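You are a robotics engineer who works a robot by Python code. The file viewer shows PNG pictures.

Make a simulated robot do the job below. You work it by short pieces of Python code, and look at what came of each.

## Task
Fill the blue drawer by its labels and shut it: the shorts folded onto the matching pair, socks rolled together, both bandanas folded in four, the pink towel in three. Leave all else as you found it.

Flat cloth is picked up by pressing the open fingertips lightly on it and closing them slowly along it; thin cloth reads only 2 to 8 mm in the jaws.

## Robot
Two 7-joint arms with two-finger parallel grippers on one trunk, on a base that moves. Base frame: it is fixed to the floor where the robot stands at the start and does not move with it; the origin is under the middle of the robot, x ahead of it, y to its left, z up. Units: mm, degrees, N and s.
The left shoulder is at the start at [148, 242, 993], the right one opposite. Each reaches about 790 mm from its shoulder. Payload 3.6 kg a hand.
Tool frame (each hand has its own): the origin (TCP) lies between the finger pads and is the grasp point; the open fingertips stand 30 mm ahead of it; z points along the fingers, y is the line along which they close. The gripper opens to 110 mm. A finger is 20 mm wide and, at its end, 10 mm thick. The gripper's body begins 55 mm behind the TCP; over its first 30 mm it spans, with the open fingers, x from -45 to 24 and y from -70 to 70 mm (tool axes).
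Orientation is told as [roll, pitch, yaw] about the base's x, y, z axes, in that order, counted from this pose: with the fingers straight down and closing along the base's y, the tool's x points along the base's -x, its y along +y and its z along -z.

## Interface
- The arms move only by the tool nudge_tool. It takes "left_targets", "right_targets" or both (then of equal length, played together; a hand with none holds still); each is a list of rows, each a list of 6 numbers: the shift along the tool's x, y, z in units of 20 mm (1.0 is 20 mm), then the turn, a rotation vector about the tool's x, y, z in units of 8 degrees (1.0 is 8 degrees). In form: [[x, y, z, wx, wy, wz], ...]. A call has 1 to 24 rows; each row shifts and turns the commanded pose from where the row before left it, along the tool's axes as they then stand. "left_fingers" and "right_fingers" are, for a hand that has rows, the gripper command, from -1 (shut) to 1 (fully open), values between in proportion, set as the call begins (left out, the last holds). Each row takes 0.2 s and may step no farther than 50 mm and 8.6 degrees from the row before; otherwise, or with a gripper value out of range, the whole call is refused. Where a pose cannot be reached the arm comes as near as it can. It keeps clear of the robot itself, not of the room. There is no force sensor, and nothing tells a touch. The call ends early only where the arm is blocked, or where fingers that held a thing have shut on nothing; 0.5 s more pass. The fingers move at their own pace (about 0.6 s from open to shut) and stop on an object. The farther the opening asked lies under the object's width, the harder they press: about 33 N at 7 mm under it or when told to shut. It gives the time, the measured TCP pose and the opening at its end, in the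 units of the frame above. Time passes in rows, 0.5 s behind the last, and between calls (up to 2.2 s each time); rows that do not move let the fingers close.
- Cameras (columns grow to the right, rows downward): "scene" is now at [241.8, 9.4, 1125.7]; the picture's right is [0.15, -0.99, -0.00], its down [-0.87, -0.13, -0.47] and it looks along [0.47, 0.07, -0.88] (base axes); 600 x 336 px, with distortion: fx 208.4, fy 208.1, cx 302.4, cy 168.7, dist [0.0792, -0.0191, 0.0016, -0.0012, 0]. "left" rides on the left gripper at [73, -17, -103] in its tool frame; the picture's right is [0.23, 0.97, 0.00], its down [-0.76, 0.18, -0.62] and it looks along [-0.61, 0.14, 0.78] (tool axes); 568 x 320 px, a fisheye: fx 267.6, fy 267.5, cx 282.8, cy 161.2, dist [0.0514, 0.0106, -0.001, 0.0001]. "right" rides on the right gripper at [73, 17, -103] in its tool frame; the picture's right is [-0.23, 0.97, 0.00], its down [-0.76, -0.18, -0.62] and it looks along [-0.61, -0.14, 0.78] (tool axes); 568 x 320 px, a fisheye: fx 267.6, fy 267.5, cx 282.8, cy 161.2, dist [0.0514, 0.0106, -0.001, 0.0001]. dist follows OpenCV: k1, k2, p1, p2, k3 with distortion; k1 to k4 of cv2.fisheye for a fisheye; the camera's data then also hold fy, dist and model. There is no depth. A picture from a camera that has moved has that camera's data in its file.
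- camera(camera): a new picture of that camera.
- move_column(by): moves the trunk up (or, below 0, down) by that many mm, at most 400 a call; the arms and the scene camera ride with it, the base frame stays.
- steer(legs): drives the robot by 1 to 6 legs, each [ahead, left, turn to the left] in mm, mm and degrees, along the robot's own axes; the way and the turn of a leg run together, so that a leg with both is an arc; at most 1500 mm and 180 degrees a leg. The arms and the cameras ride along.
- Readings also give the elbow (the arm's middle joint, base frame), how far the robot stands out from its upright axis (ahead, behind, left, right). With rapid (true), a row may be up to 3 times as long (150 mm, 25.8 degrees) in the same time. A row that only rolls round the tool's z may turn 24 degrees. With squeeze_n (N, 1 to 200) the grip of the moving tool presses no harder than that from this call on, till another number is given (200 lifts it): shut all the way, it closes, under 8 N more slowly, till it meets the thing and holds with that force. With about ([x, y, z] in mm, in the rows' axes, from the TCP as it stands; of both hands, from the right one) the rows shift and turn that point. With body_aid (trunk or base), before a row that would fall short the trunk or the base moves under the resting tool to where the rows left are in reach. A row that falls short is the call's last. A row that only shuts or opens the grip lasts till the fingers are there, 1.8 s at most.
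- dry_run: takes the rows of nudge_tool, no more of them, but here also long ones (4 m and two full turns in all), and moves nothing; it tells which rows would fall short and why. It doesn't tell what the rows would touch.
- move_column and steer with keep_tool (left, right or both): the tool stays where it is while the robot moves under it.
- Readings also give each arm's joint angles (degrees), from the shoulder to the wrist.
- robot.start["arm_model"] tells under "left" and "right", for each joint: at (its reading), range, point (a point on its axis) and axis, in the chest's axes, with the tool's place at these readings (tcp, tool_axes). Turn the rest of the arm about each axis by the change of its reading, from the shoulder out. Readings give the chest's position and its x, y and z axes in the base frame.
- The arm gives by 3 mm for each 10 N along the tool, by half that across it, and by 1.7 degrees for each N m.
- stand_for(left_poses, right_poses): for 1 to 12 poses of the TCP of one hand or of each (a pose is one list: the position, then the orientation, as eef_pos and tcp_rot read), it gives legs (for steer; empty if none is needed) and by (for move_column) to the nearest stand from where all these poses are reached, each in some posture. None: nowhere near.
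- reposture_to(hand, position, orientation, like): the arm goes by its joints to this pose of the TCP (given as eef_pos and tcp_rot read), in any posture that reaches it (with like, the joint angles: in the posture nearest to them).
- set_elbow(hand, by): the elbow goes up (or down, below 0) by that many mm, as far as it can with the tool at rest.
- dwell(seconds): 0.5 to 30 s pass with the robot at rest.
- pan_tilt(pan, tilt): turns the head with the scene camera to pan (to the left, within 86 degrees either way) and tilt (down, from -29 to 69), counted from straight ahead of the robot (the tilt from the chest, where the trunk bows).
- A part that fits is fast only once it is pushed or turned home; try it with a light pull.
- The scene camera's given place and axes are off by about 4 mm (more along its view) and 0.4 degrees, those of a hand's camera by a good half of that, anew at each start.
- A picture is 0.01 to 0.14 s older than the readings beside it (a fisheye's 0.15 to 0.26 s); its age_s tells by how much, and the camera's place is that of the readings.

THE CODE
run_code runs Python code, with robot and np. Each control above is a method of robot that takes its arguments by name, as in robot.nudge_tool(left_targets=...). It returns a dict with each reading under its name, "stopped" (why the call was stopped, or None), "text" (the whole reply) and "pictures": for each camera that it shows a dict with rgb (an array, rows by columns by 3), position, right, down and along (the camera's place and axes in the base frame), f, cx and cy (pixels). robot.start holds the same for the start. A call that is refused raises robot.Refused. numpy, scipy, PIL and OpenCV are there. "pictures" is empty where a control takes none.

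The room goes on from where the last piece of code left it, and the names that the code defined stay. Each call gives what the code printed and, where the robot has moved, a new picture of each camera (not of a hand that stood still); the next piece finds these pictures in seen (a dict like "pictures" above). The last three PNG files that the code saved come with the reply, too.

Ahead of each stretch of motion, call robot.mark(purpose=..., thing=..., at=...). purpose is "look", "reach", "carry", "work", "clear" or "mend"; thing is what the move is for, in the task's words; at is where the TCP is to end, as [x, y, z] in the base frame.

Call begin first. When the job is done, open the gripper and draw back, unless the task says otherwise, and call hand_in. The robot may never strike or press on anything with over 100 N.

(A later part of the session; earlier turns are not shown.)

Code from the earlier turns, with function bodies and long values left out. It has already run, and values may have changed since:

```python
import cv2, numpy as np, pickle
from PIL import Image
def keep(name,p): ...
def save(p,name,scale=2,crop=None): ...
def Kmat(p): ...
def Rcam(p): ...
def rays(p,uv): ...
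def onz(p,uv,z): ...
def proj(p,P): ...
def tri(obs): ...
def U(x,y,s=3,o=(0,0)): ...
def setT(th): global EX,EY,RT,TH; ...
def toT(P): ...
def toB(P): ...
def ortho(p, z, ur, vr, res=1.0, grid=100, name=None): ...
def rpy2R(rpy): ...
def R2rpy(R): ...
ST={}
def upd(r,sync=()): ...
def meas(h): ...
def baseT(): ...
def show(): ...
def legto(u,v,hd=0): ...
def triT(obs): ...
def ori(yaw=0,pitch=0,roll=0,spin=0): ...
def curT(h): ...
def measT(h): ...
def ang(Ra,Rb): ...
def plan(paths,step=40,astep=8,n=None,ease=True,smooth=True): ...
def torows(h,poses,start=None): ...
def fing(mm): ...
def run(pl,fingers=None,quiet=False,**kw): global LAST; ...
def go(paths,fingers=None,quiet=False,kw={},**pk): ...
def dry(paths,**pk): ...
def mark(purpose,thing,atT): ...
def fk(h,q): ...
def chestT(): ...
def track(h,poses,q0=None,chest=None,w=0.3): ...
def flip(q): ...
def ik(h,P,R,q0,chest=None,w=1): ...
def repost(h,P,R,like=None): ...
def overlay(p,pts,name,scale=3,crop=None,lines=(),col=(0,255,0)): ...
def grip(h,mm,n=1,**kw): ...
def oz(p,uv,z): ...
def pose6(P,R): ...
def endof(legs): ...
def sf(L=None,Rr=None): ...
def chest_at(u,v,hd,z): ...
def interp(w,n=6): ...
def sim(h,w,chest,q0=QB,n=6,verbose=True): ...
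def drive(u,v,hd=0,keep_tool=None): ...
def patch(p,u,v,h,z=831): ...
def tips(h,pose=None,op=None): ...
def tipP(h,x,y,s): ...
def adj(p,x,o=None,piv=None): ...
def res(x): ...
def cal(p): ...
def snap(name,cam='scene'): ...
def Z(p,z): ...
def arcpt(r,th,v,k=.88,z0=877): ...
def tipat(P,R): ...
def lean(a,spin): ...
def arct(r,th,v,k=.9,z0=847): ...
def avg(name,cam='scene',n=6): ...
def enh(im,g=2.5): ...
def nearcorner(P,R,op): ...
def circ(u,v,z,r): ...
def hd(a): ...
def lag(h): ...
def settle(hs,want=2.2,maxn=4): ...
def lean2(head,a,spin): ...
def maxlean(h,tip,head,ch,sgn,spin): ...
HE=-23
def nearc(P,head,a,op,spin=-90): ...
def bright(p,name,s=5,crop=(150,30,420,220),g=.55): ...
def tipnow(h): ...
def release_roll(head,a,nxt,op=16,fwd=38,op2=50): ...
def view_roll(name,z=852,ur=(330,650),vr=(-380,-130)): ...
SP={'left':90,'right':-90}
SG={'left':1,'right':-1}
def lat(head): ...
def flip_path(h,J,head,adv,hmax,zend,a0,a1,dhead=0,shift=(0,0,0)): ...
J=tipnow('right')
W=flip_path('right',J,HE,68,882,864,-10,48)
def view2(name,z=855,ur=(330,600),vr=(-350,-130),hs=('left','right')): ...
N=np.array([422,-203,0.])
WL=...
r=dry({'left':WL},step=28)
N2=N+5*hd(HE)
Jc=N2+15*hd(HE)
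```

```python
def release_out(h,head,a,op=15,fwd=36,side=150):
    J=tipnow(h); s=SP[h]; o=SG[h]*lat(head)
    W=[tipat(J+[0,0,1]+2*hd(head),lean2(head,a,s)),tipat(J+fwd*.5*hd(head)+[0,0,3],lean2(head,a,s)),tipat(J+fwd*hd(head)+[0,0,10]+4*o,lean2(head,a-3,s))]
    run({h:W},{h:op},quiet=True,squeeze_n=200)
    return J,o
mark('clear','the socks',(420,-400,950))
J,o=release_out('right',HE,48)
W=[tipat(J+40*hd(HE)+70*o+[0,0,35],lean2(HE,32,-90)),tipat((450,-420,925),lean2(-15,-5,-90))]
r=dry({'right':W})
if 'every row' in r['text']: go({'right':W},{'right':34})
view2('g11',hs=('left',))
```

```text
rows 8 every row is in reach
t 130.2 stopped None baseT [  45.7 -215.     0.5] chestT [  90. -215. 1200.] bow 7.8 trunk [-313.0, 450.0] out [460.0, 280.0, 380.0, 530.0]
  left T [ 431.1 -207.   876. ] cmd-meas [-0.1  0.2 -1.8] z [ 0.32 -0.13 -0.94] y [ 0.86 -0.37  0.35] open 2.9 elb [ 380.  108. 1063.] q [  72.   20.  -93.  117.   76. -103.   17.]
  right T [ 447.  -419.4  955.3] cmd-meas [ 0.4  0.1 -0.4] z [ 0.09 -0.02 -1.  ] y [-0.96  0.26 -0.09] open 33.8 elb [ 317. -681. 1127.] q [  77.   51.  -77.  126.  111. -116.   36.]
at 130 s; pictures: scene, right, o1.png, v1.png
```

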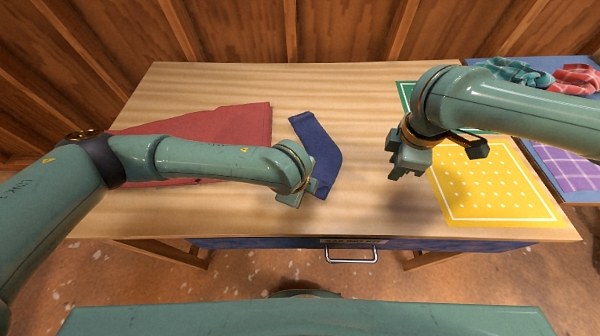

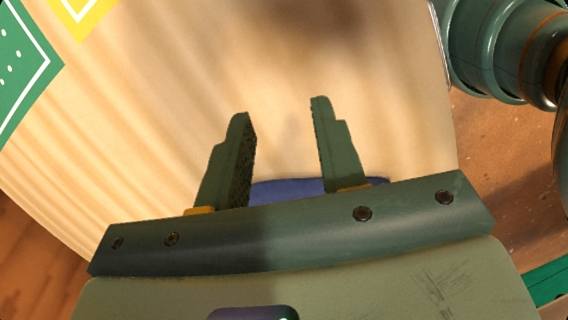

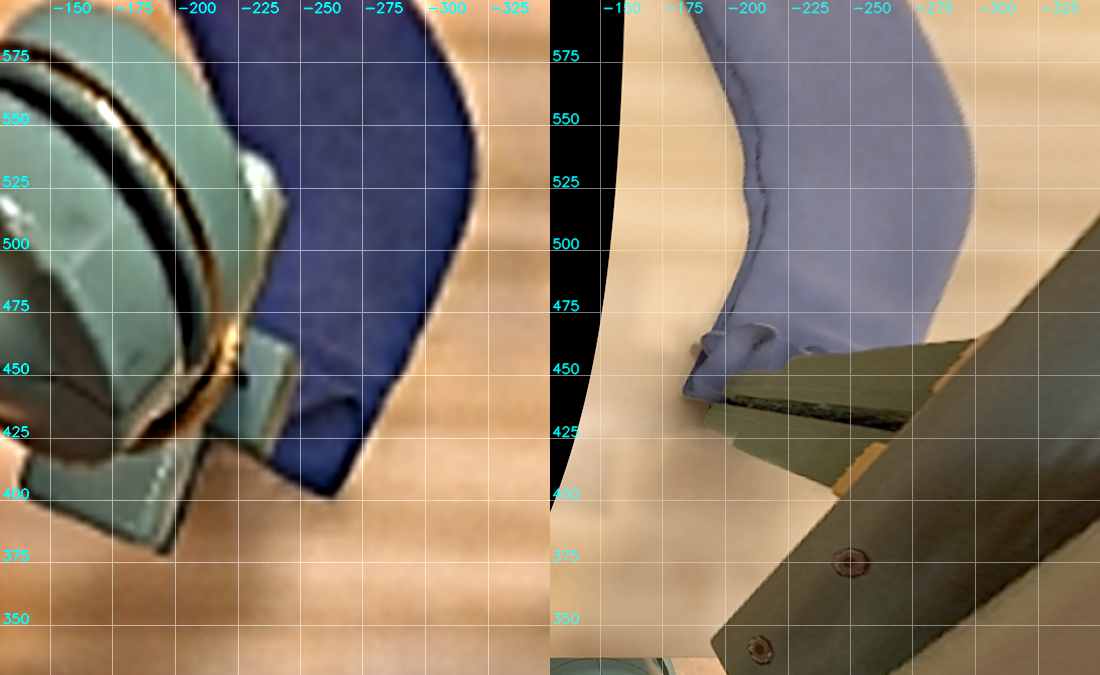

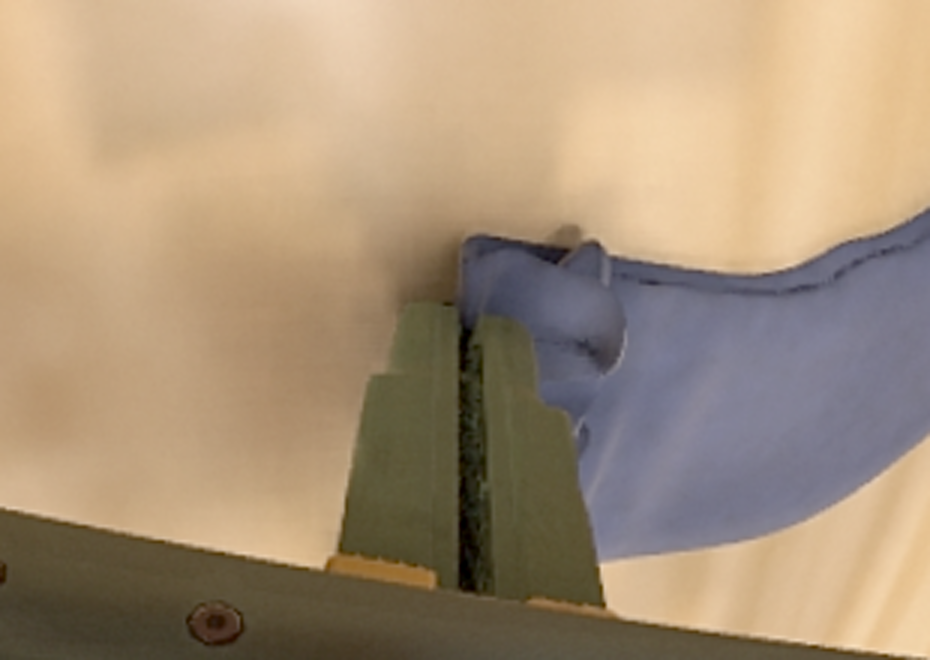

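```python
for ub,vb in((45,-215),(100,-240),(130,-260),(150,-260)):
    ch=chest_at(ub,vb,0,1200)
    print(ub,vb,'L back',[maxlean('left',t,he,ch,1,90) for t,he in(((508,-233,865),-13),((640,-215,880),30))],'L fwd',[maxlean('left',t,he,ch,-1,90) for t,he in(((440,-211,848),-23),((525,-250,848),20))],
      'R back',[maxlean('right',t,he,ch,1,-90) for t,he in(((570,-272,870),10),((570,-272,870),25))],'R fwd',[maxlean('right',t,he,ch,-1,-90) for t,he in(((470,-268,848),-13),)])
```

```text
45 -215 L back [32, 8] L fwd [76, 76] R back [24, 24] R fwd [76]
100 -240 L back [44, 28] L fwd [76, 72] R back [36, 36] R fwd [64]
130 -260 L back [44, 40] L fwd [76, 64] R back [44, 40] R fwd [56]
150 -260 L back [44, 48] L fwd [28, 60] R back [44, 40] R fwd [52]
at 130 s; pictures: none, as the robot has not moved
```

```python
mark('work','the socks',(520,-240,885))
go({'left':[(measT('left')[0]+[0,0,3],None)]},{'left':0},kw={'squeeze_n':30},quiet=True)
drive(108,-245,0,keep_tool='left')
J=tipnow('left'); print(J)
W=flip_path('left',J,HE,72,888,870,-20,42,dhead=10)
r=dry({'left':W},astep=7)
if 'every row' in r['text']:
    go({'left':W},astep=7)
view2('g12',ur=(380,650),hs=('left',))
```

```text
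t 132.9 stopped None baseT [ 104.4 -244.5   -0.6] chestT [ 152. -245. 1200.] bow 7.8 trunk [-314.0, 449.0] out [460.0, 300.0, 410.0, 530.0]
  left T [ 430.4 -205.9  879.4] cmd-meas [0. 0. 0.] z [ 0.32 -0.13 -0.94] y [ 0.86 -0.37  0.34] open 2.5 elb [ 434.  102. 1061.] q [  71.   25.  -98.  132.   75. -110.   30.]
  right T [ 507.1 -452.1  955. ] cmd-meas [0. 0. 0.] z [ 0.08 -0.02 -1.  ] y [-0.96  0.26 -0.09] open 33.8 elb [ 375. -712. 1127.] q [  77.   51.  -77.  126.  111. -116.   36.]
[ 439.859 -209.873  851.209]
rows 10 every row is in reach
t 135.3 stopped None baseT [ 104.3 -244.5   -0.6] chestT [ 153. -245. 1200.] bow 7.8 trunk [-314.0, 449.0] out [600.0, 300.0, 300.0, 530.0]
  left T [ 527.8 -237.1  891.8] cmd-meas [0.1 0.4 0.5] z [-0.65  0.15 -0.74] y [ 0.72 -0.17 -0.67] open 2.2 elb [ 471.  -54. 1114.] q [  83.   -4.  -99.   49.  161. -135.    2.]
  right T [ 507.6 -452.3  954.7] cmd-meas [-0.5  0.2  0.3] z [ 0.08 -0.02 -1.  ] y [-0.96  0.26 -0.09] open 33.8 elb [ 376. -713. 1127.] q [  77.   51.  -77.  126.  111. -116.   36.]
at 135 s; pictures: scene, right, left, o1.png, v1.png
```

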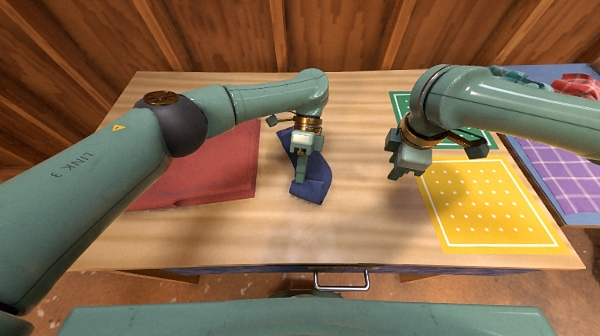

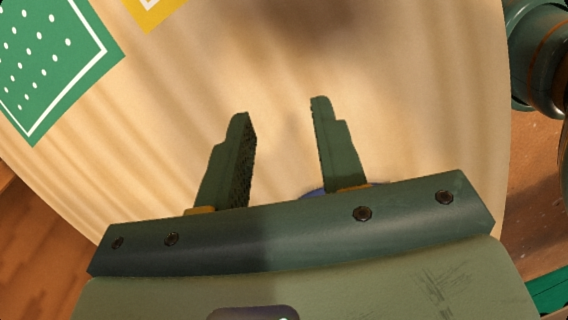

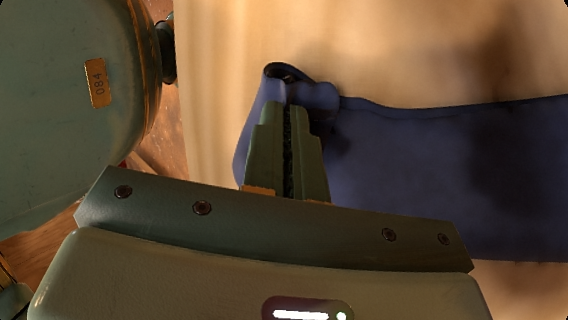

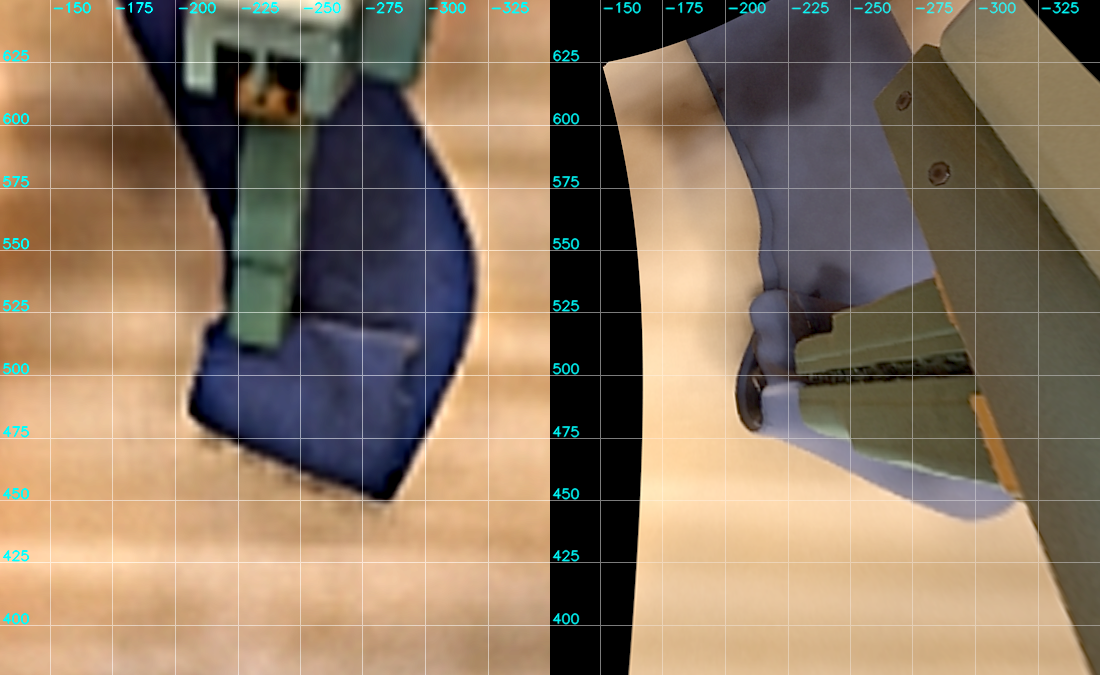

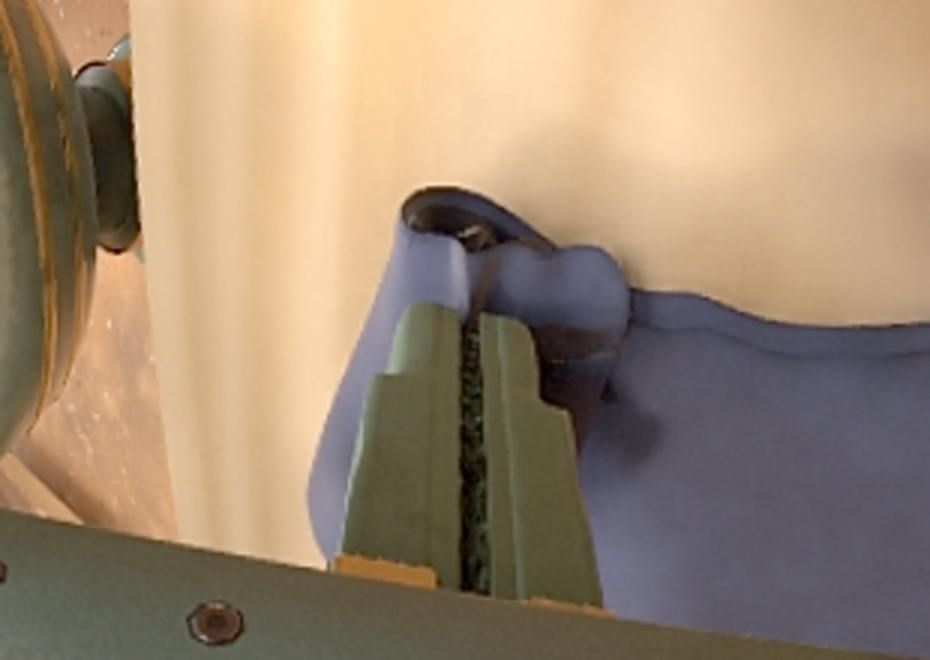

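```python
H3=-22; N=np.array([456,-264,0.])
WR=[nearc((440,-330,900),-20,-20,36),nearc(Z(N-12*hd(H3)-8*lat(H3),874),H3,-28,36),nearc(Z(N-2*hd(H3),855),H3,-28,36),nearc(Z(N,845),H3,-28,36)]
r=dry({'right':WR},step=28)
if 'every row' in r['text']:
    mark('reach','the socks',WR[-1][0]); go({'right':WR},{'right':36},step=28,kw={'squeeze_n':200},quiet=True)
    settle(('right',),want=2.5); show()
view2('g13',ur=(380,650),hs=('left','right'))
```

```text
rows 10 every row is in reach
lag {'right': 2.2} z {'right': np.float64(882.1)}
t 137.8 stopped None baseT [ 104.3 -244.5   -0.6] chestT [ 152. -245. 1200.] bow 7.8 trunk [-314.0, 449.0] out [600.0, 300.0, 300.0, 320.0]
  left T [ 527.4 -236.9  892.2] cmd-meas [0.5 0.2 0.1] z [-0.65  0.15 -0.75] y [ 0.73 -0.17 -0.67] open 2.2 elb [ 471.  -54. 1114.] q [  83.   -4.  -98.   50.  161. -134.    2.]
  right T [ 457.2 -264.8  882.1] cmd-meas [ 0.4  0.1 -2.2] z [ 0.44 -0.17 -0.88] y [-0.82  0.33 -0.47] open 36.4 elb [ 464. -503. 1091.] q [  79.    8. -105.  118.   93. -132.   92.]
at 138 s; pictures: scene, right, o1.png, v1.png
```

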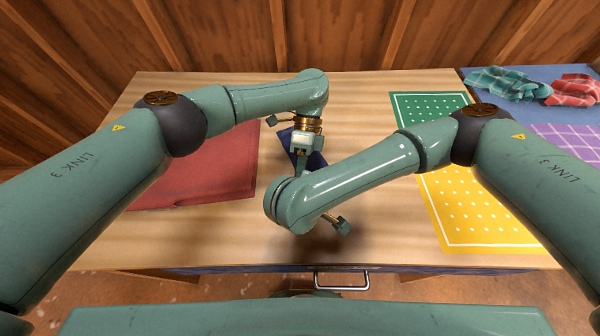

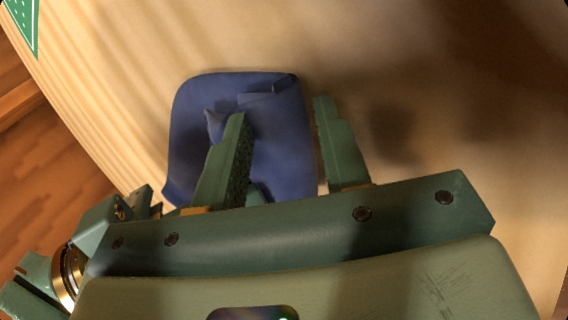

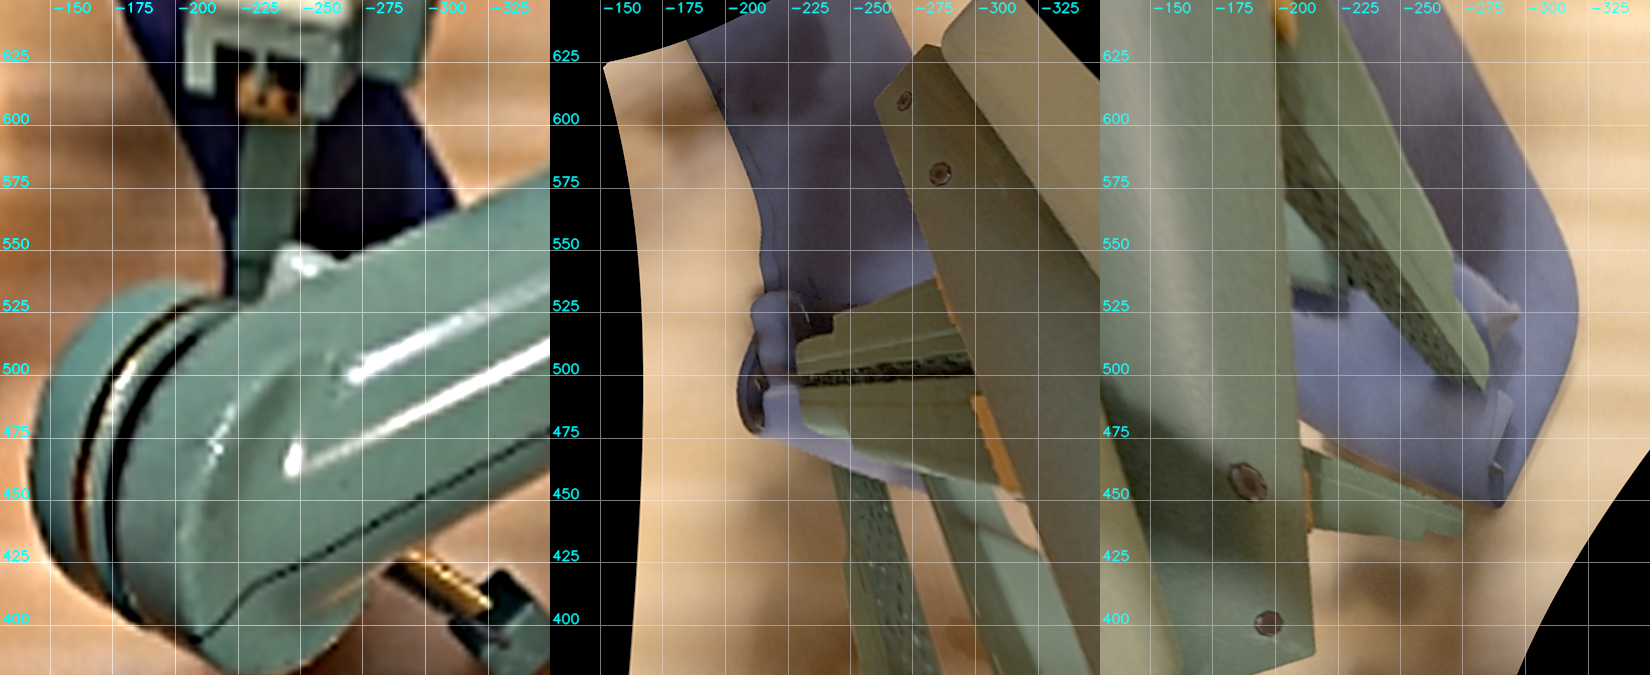

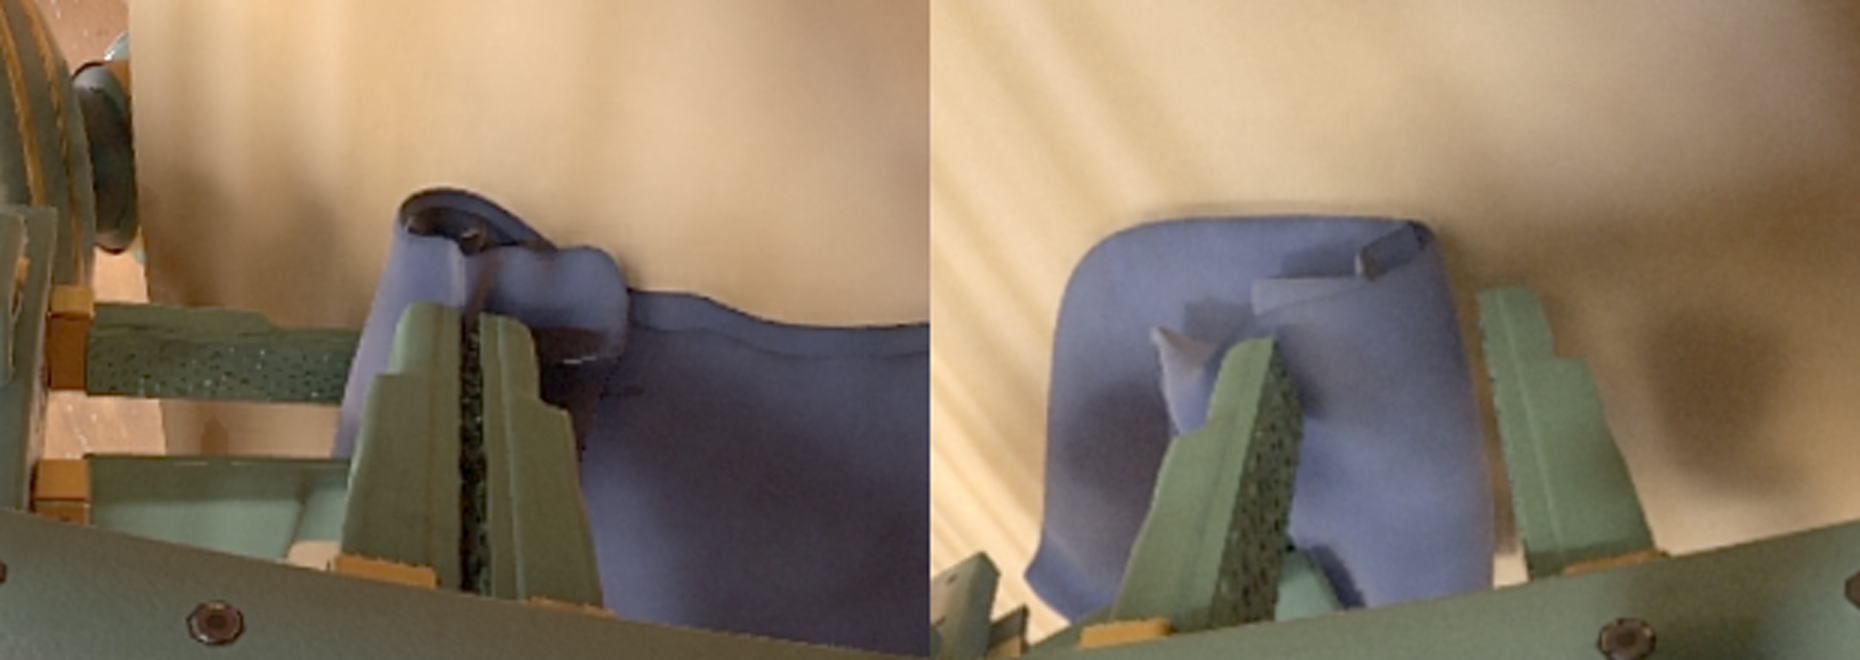

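```python
mark('work','the socks',curT('right')[0])
Jc=N+17*hd(H3)
go({'right':[tipat(Z(Jc,848.5),lean2(H3,-26,-90))]},{'right':0},n=2,ease=False,kw={'squeeze_n':20},quiet=True)
if ST['right_opening']>12: grip('right',0,quiet=True)
show()
view2('g14',ur=(380,650),hs=('right',))
```

```text
t 139.0 stopped None baseT [ 104.4 -244.5   -0.6] chestT [ 152. -245. 1200.] bow 7.8 trunk [-314.0, 449.0] out [600.0, 300.0, 300.0, 330.0]
  left T [ 527.4 -236.9  891.8] cmd-meas [0.5 0.2 0.5] z [-0.65  0.15 -0.75] y [ 0.73 -0.17 -0.67] open 2.2 elb [ 471.  -54. 1114.] q [  83.   -4.  -98.   50.  161. -134.    3.]
  right T [ 460.8 -265.6  877.5] cmd-meas [-1.2  0.1 -2. ] z [ 0.41 -0.17 -0.9 ] y [-0.83  0.34 -0.44] open 11.2 elb [ 462. -510. 1085.] q [  78.    9. -103.  117.   92. -130.   89.]
at 140 s; pictures: scene, right, o1.png, v1.png
```

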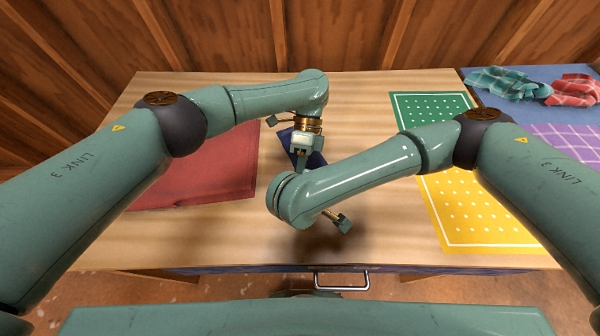

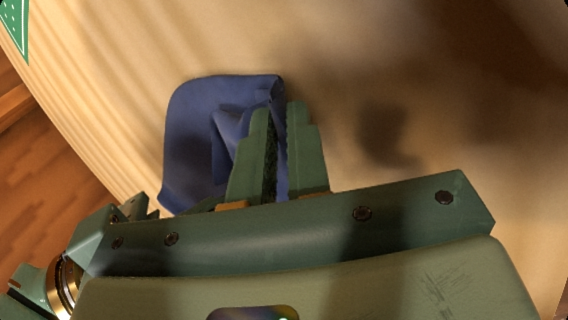

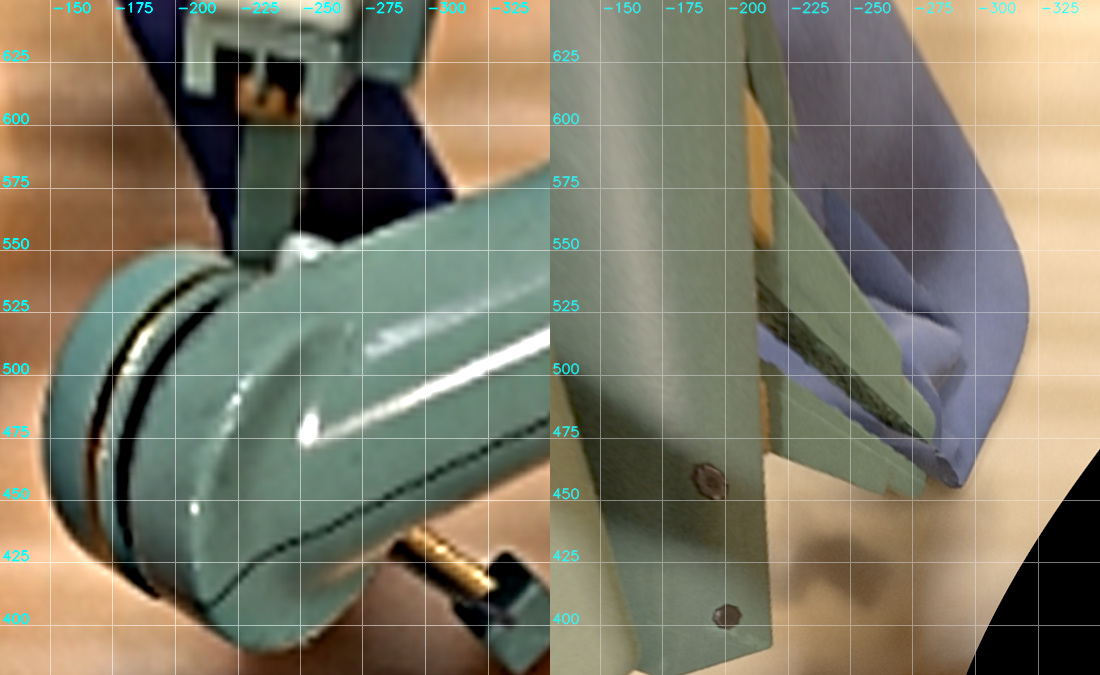

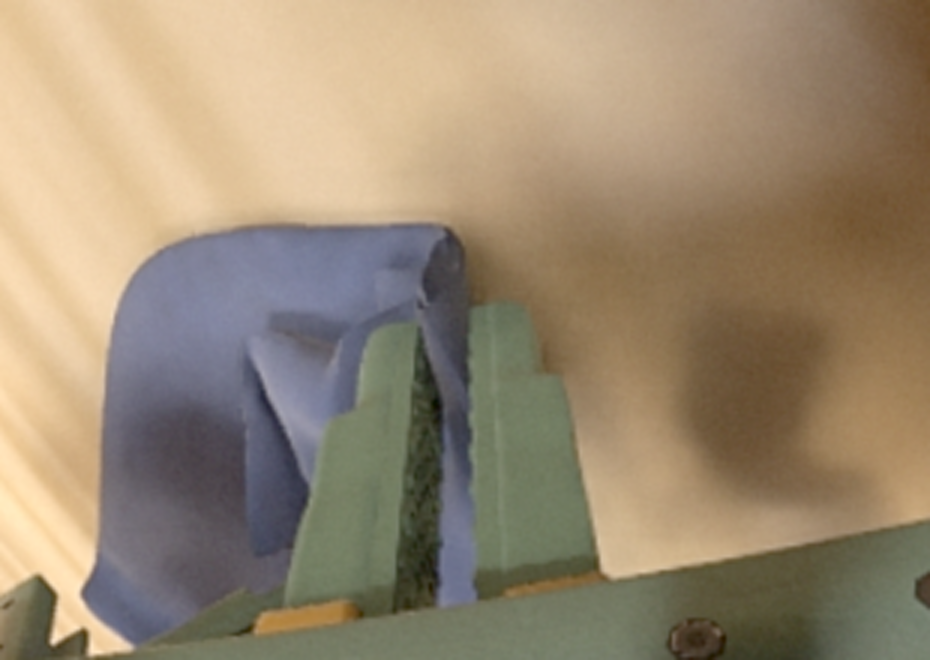

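```python
mark('clear','the socks',(500,-60,960))
J,o=release_out('left',-13,42,fwd=24)
W=[tipat(J+28*hd(-13)+75*o+[0,0,35],lean2(-8,28,90)),tipat((500,-70,930),lean2(15,-8,90))]
r=dry({'left':W})
if 'every row' in r['text']: go({'left':W},{'left':40},quiet=True)
view2('g15',ur=(400,770),vr=(-350,-120),hs=('right',))
J=tipnow('right'); print(J)
W=flip_path('right',J,H3,104,898,876,-26,36,dhead=47); dry({'right':W},astep=7.5)
```

```text
rows 9 every row is in reach
[ 471.762 -270.368  848.5  ]
rows 12 every row is in reach
at 143 s; pictures: scene, left, o1.png, v1.png
```

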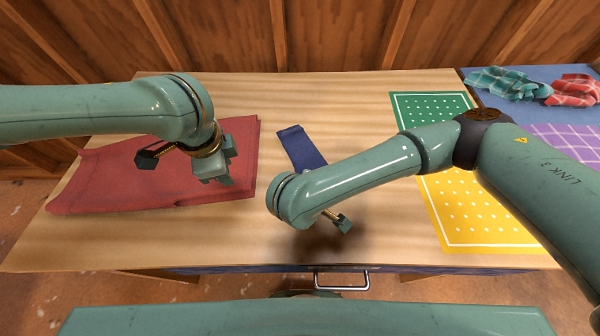

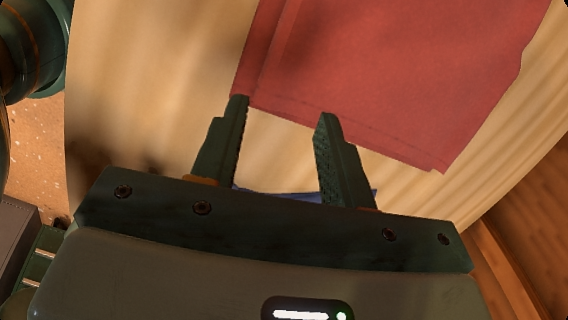

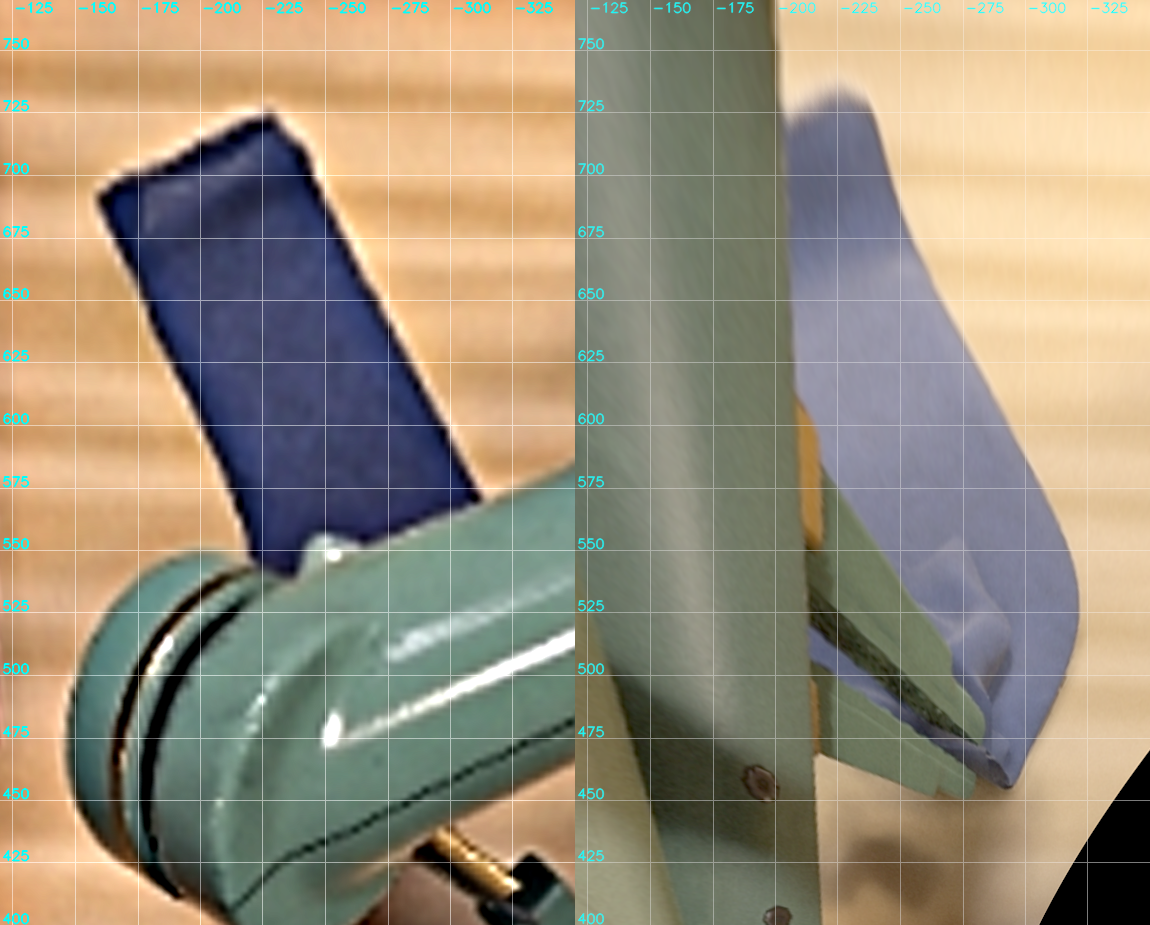

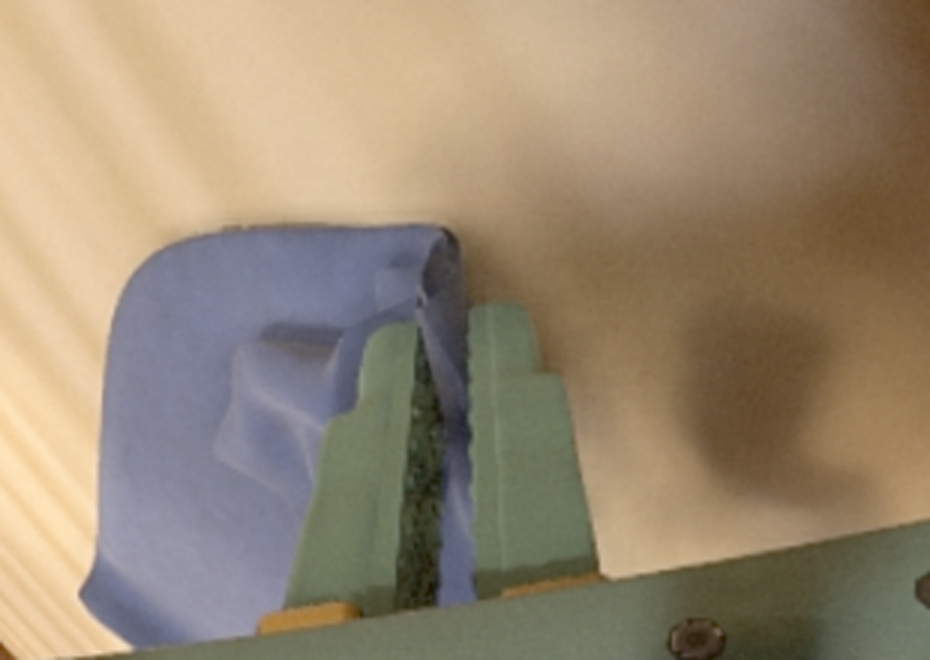

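```python
mark('work','the socks',W[-1][0])
go({'right':W},astep=7.5)
view2('g16',z=860,ur=(450,770),vr=(-350,-120),hs=('right',))
```

```text
t 146.1 stopped None baseT [ 104.3 -244.5   -0.6] chestT [ 153. -245. 1201.] bow 7.8 trunk [-314.0, 449.0] out [640.0, 300.0, 510.0, 310.0]
  left T [496.6 -70.9 959.3] cmd-meas [-0.6 -0.2  0.4] z [ 0.13  0.03 -0.99] y [0.96 0.26 0.14] open 40.3 elb [ 405.  204. 1167.] q [  90.   47.  -92.  129.  107. -107.   42.]
  right T [ 591.5 -260.7  902. ] cmd-meas [ 0.2  0.5 -1.7] z [-0.53 -0.24 -0.82] y [-0.74 -0.34  0.58] open 6.8 elb [ 443. -350. 1123.] q [  81.  -21.  -78.   13.  137. -150.  -18.]
at 146 s; pictures: scene, right, o1.png, v1.png
```

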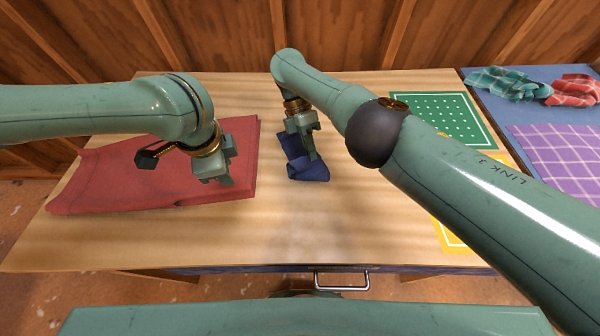

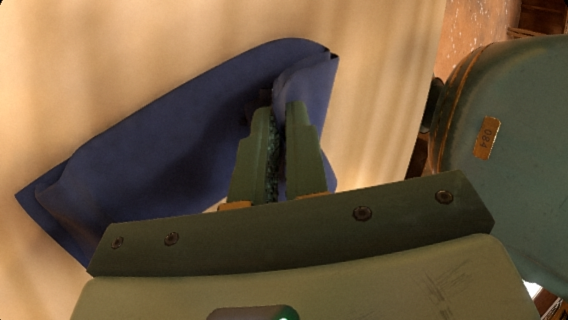

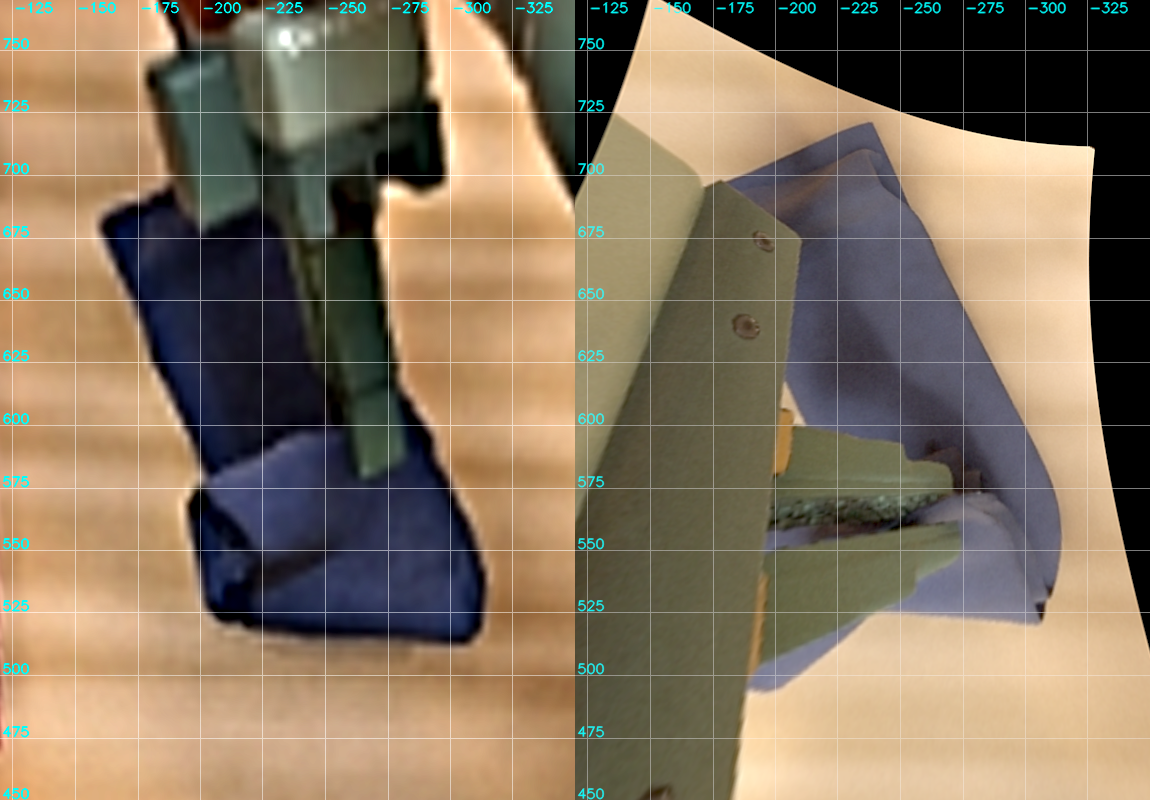

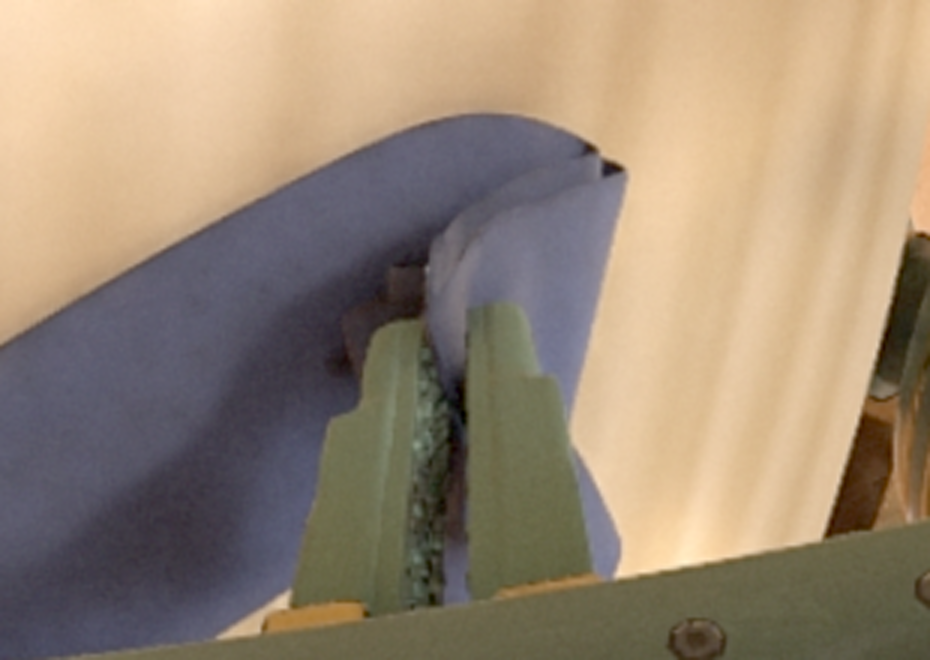

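```python
mark('clear','the socks',(520,-480,980))
J=tipnow('right'); o=-lat(25)
run({'right':[tipat(J+[0,0,-3],lean2(25,34,-90)),tipat(J+14*hd(25)+[0,0,-2]+3*o,lean2(25,28,-90)),tipat(J+30*hd(25)+[0,0,8]+10*o,lean2(25,22,-90))]},{'right':18},quiet=True,squeeze_n=200)
P={'right':[tipat(J+30*hd(25)+70*o+[0,0,45],lean2(15,10,-90)),tipat((520,-470,950),lean2(0,0,-90))],
   'left':[nearc((480,-110,925),12,-14,44,90),nearc((478,-215,905),5,-20,44,90)]}
r=dry(P)
if 'every row' in r['text']: go(P,{'left':44,'right':30})
view2('g17',z=860,ur=(450,770),vr=(-350,-120),hs=('left',))
```

```text
rows 9 every row is in reach
t 149.6 stopped None baseT [ 104.3 -244.4   -0.6] chestT [ 153. -245. 1200.] bow 7.8 trunk [-314.0, 449.0] out [470.0, 300.0, 370.0, 540.0]
  left T [ 489.  -213.5  940.1] cmd-meas [-0.6 -0.6  0.6] z [ 0.34  0.03 -0.94] y [0.94 0.08 0.34] open 44.3 elb [ 476.   64. 1150.] q [  90.   18.  -98.  122.   96. -113.   58.]
  right T [ 516.1 -470.6  979.8] cmd-meas [3.9 0.6 0.2] z [ 0.01  0.   -1.  ] y [-1.    0.01 -0.01] open 29.5 elb [ 369. -718. 1127.] q [  75.   53.  -69.  122.  122. -123.   19.]
at 150 s; pictures: scene, right, left, o1.png, v1.png
```

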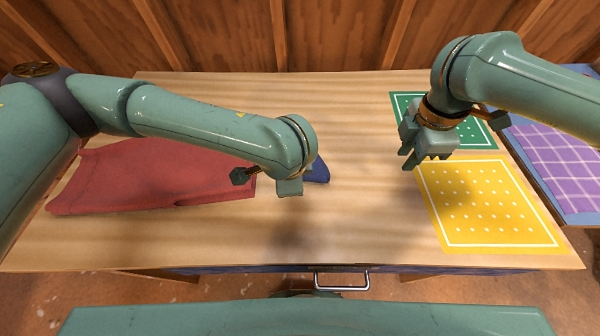

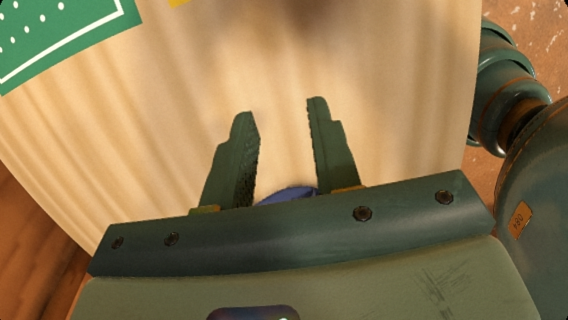

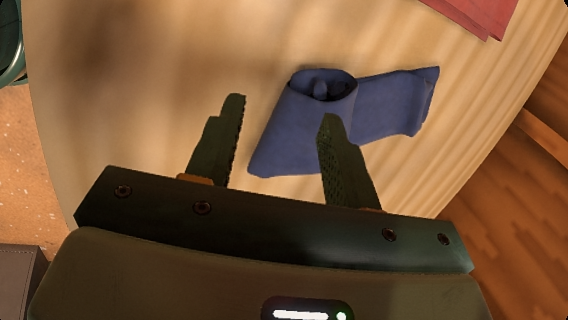

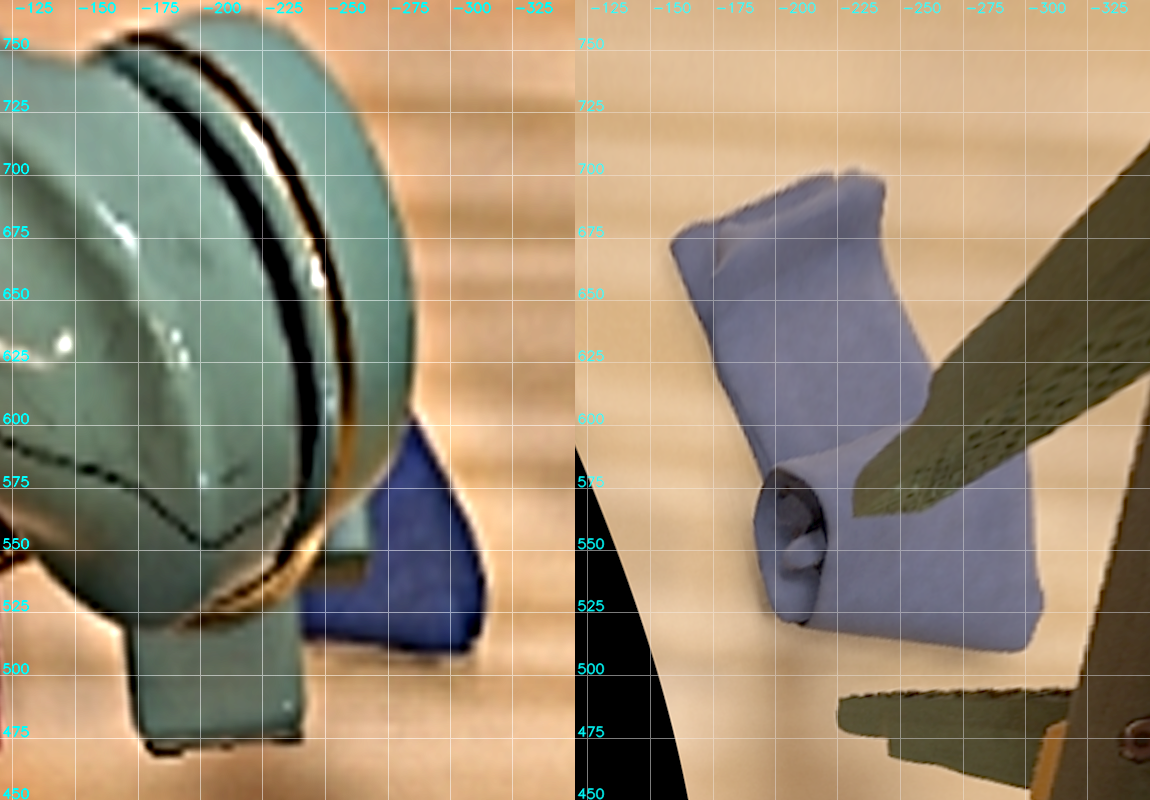

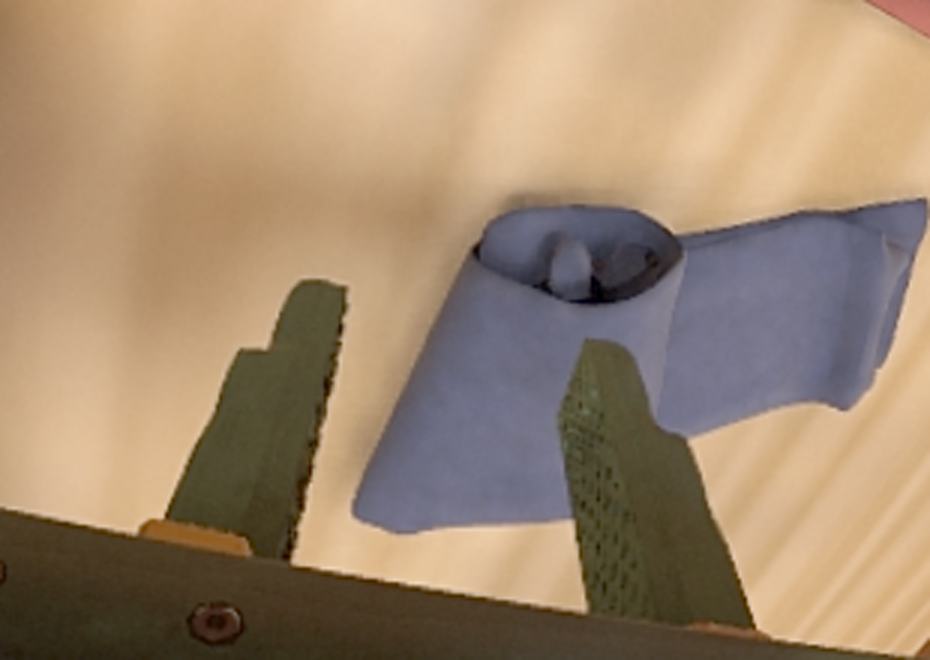

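```python
H4=-3; N=np.array([509,-256,0.])
WL=[nearc(Z(N-6*hd(H4),872),H4,-22,44,90),nearc(Z(N,840.5),H4,-22,44,90)]
mark('reach','the socks',WL[-1][0]); go({'left':WL},step=24,quiet=True); settle(('left',),want=2.5)
zc=measT('left')[0][2]-nearc(Z(N,0),H4,-22,44,90)[0][2]; print('corner z',zc)
mark('work','the socks',curT('left')[0])
go({'left':[tipat(Z(N+20*hd(H4),zc+2),lean2(H4,-20,90))]},{'left':0},n=3,ease=False,kw={'squeeze_n':20})
view2('g18',z=860,ur=(450,770),vr=(-350,-120),hs=('left',))
```

```text
lag {'left': 2.4} z {'left': np.float64(879.0)}
corner z 842.9431393078463
t 152.8 stopped None baseT [ 104.3 -244.5   -0.6] chestT [ 152. -245. 1200.] bow 7.8 trunk [-314.0, 449.0] out [470.0, 300.0, 340.0, 540.0]
  left T [ 519.4 -257.3  875.4] cmd-meas [-0.7  0.8 -2.3] z [ 0.35 -0.02 -0.94] y [ 0.94 -0.05  0.35] open 5.4 elb [ 467.   32. 1095.] q [  79.   12.  -99.  107.   81. -104.   39.]
  right T [ 516.1 -470.7  979.8] cmd-meas [3.9 0.7 0.2] z [ 0.01  0.   -1.  ] y [-1.    0.01 -0.01] open 29.5 elb [ 370. -718. 1127.] q [  76.   52.  -69.  121.  122. -123.   19.]
at 153 s; pictures: scene, left, o1.png, v1.png
```

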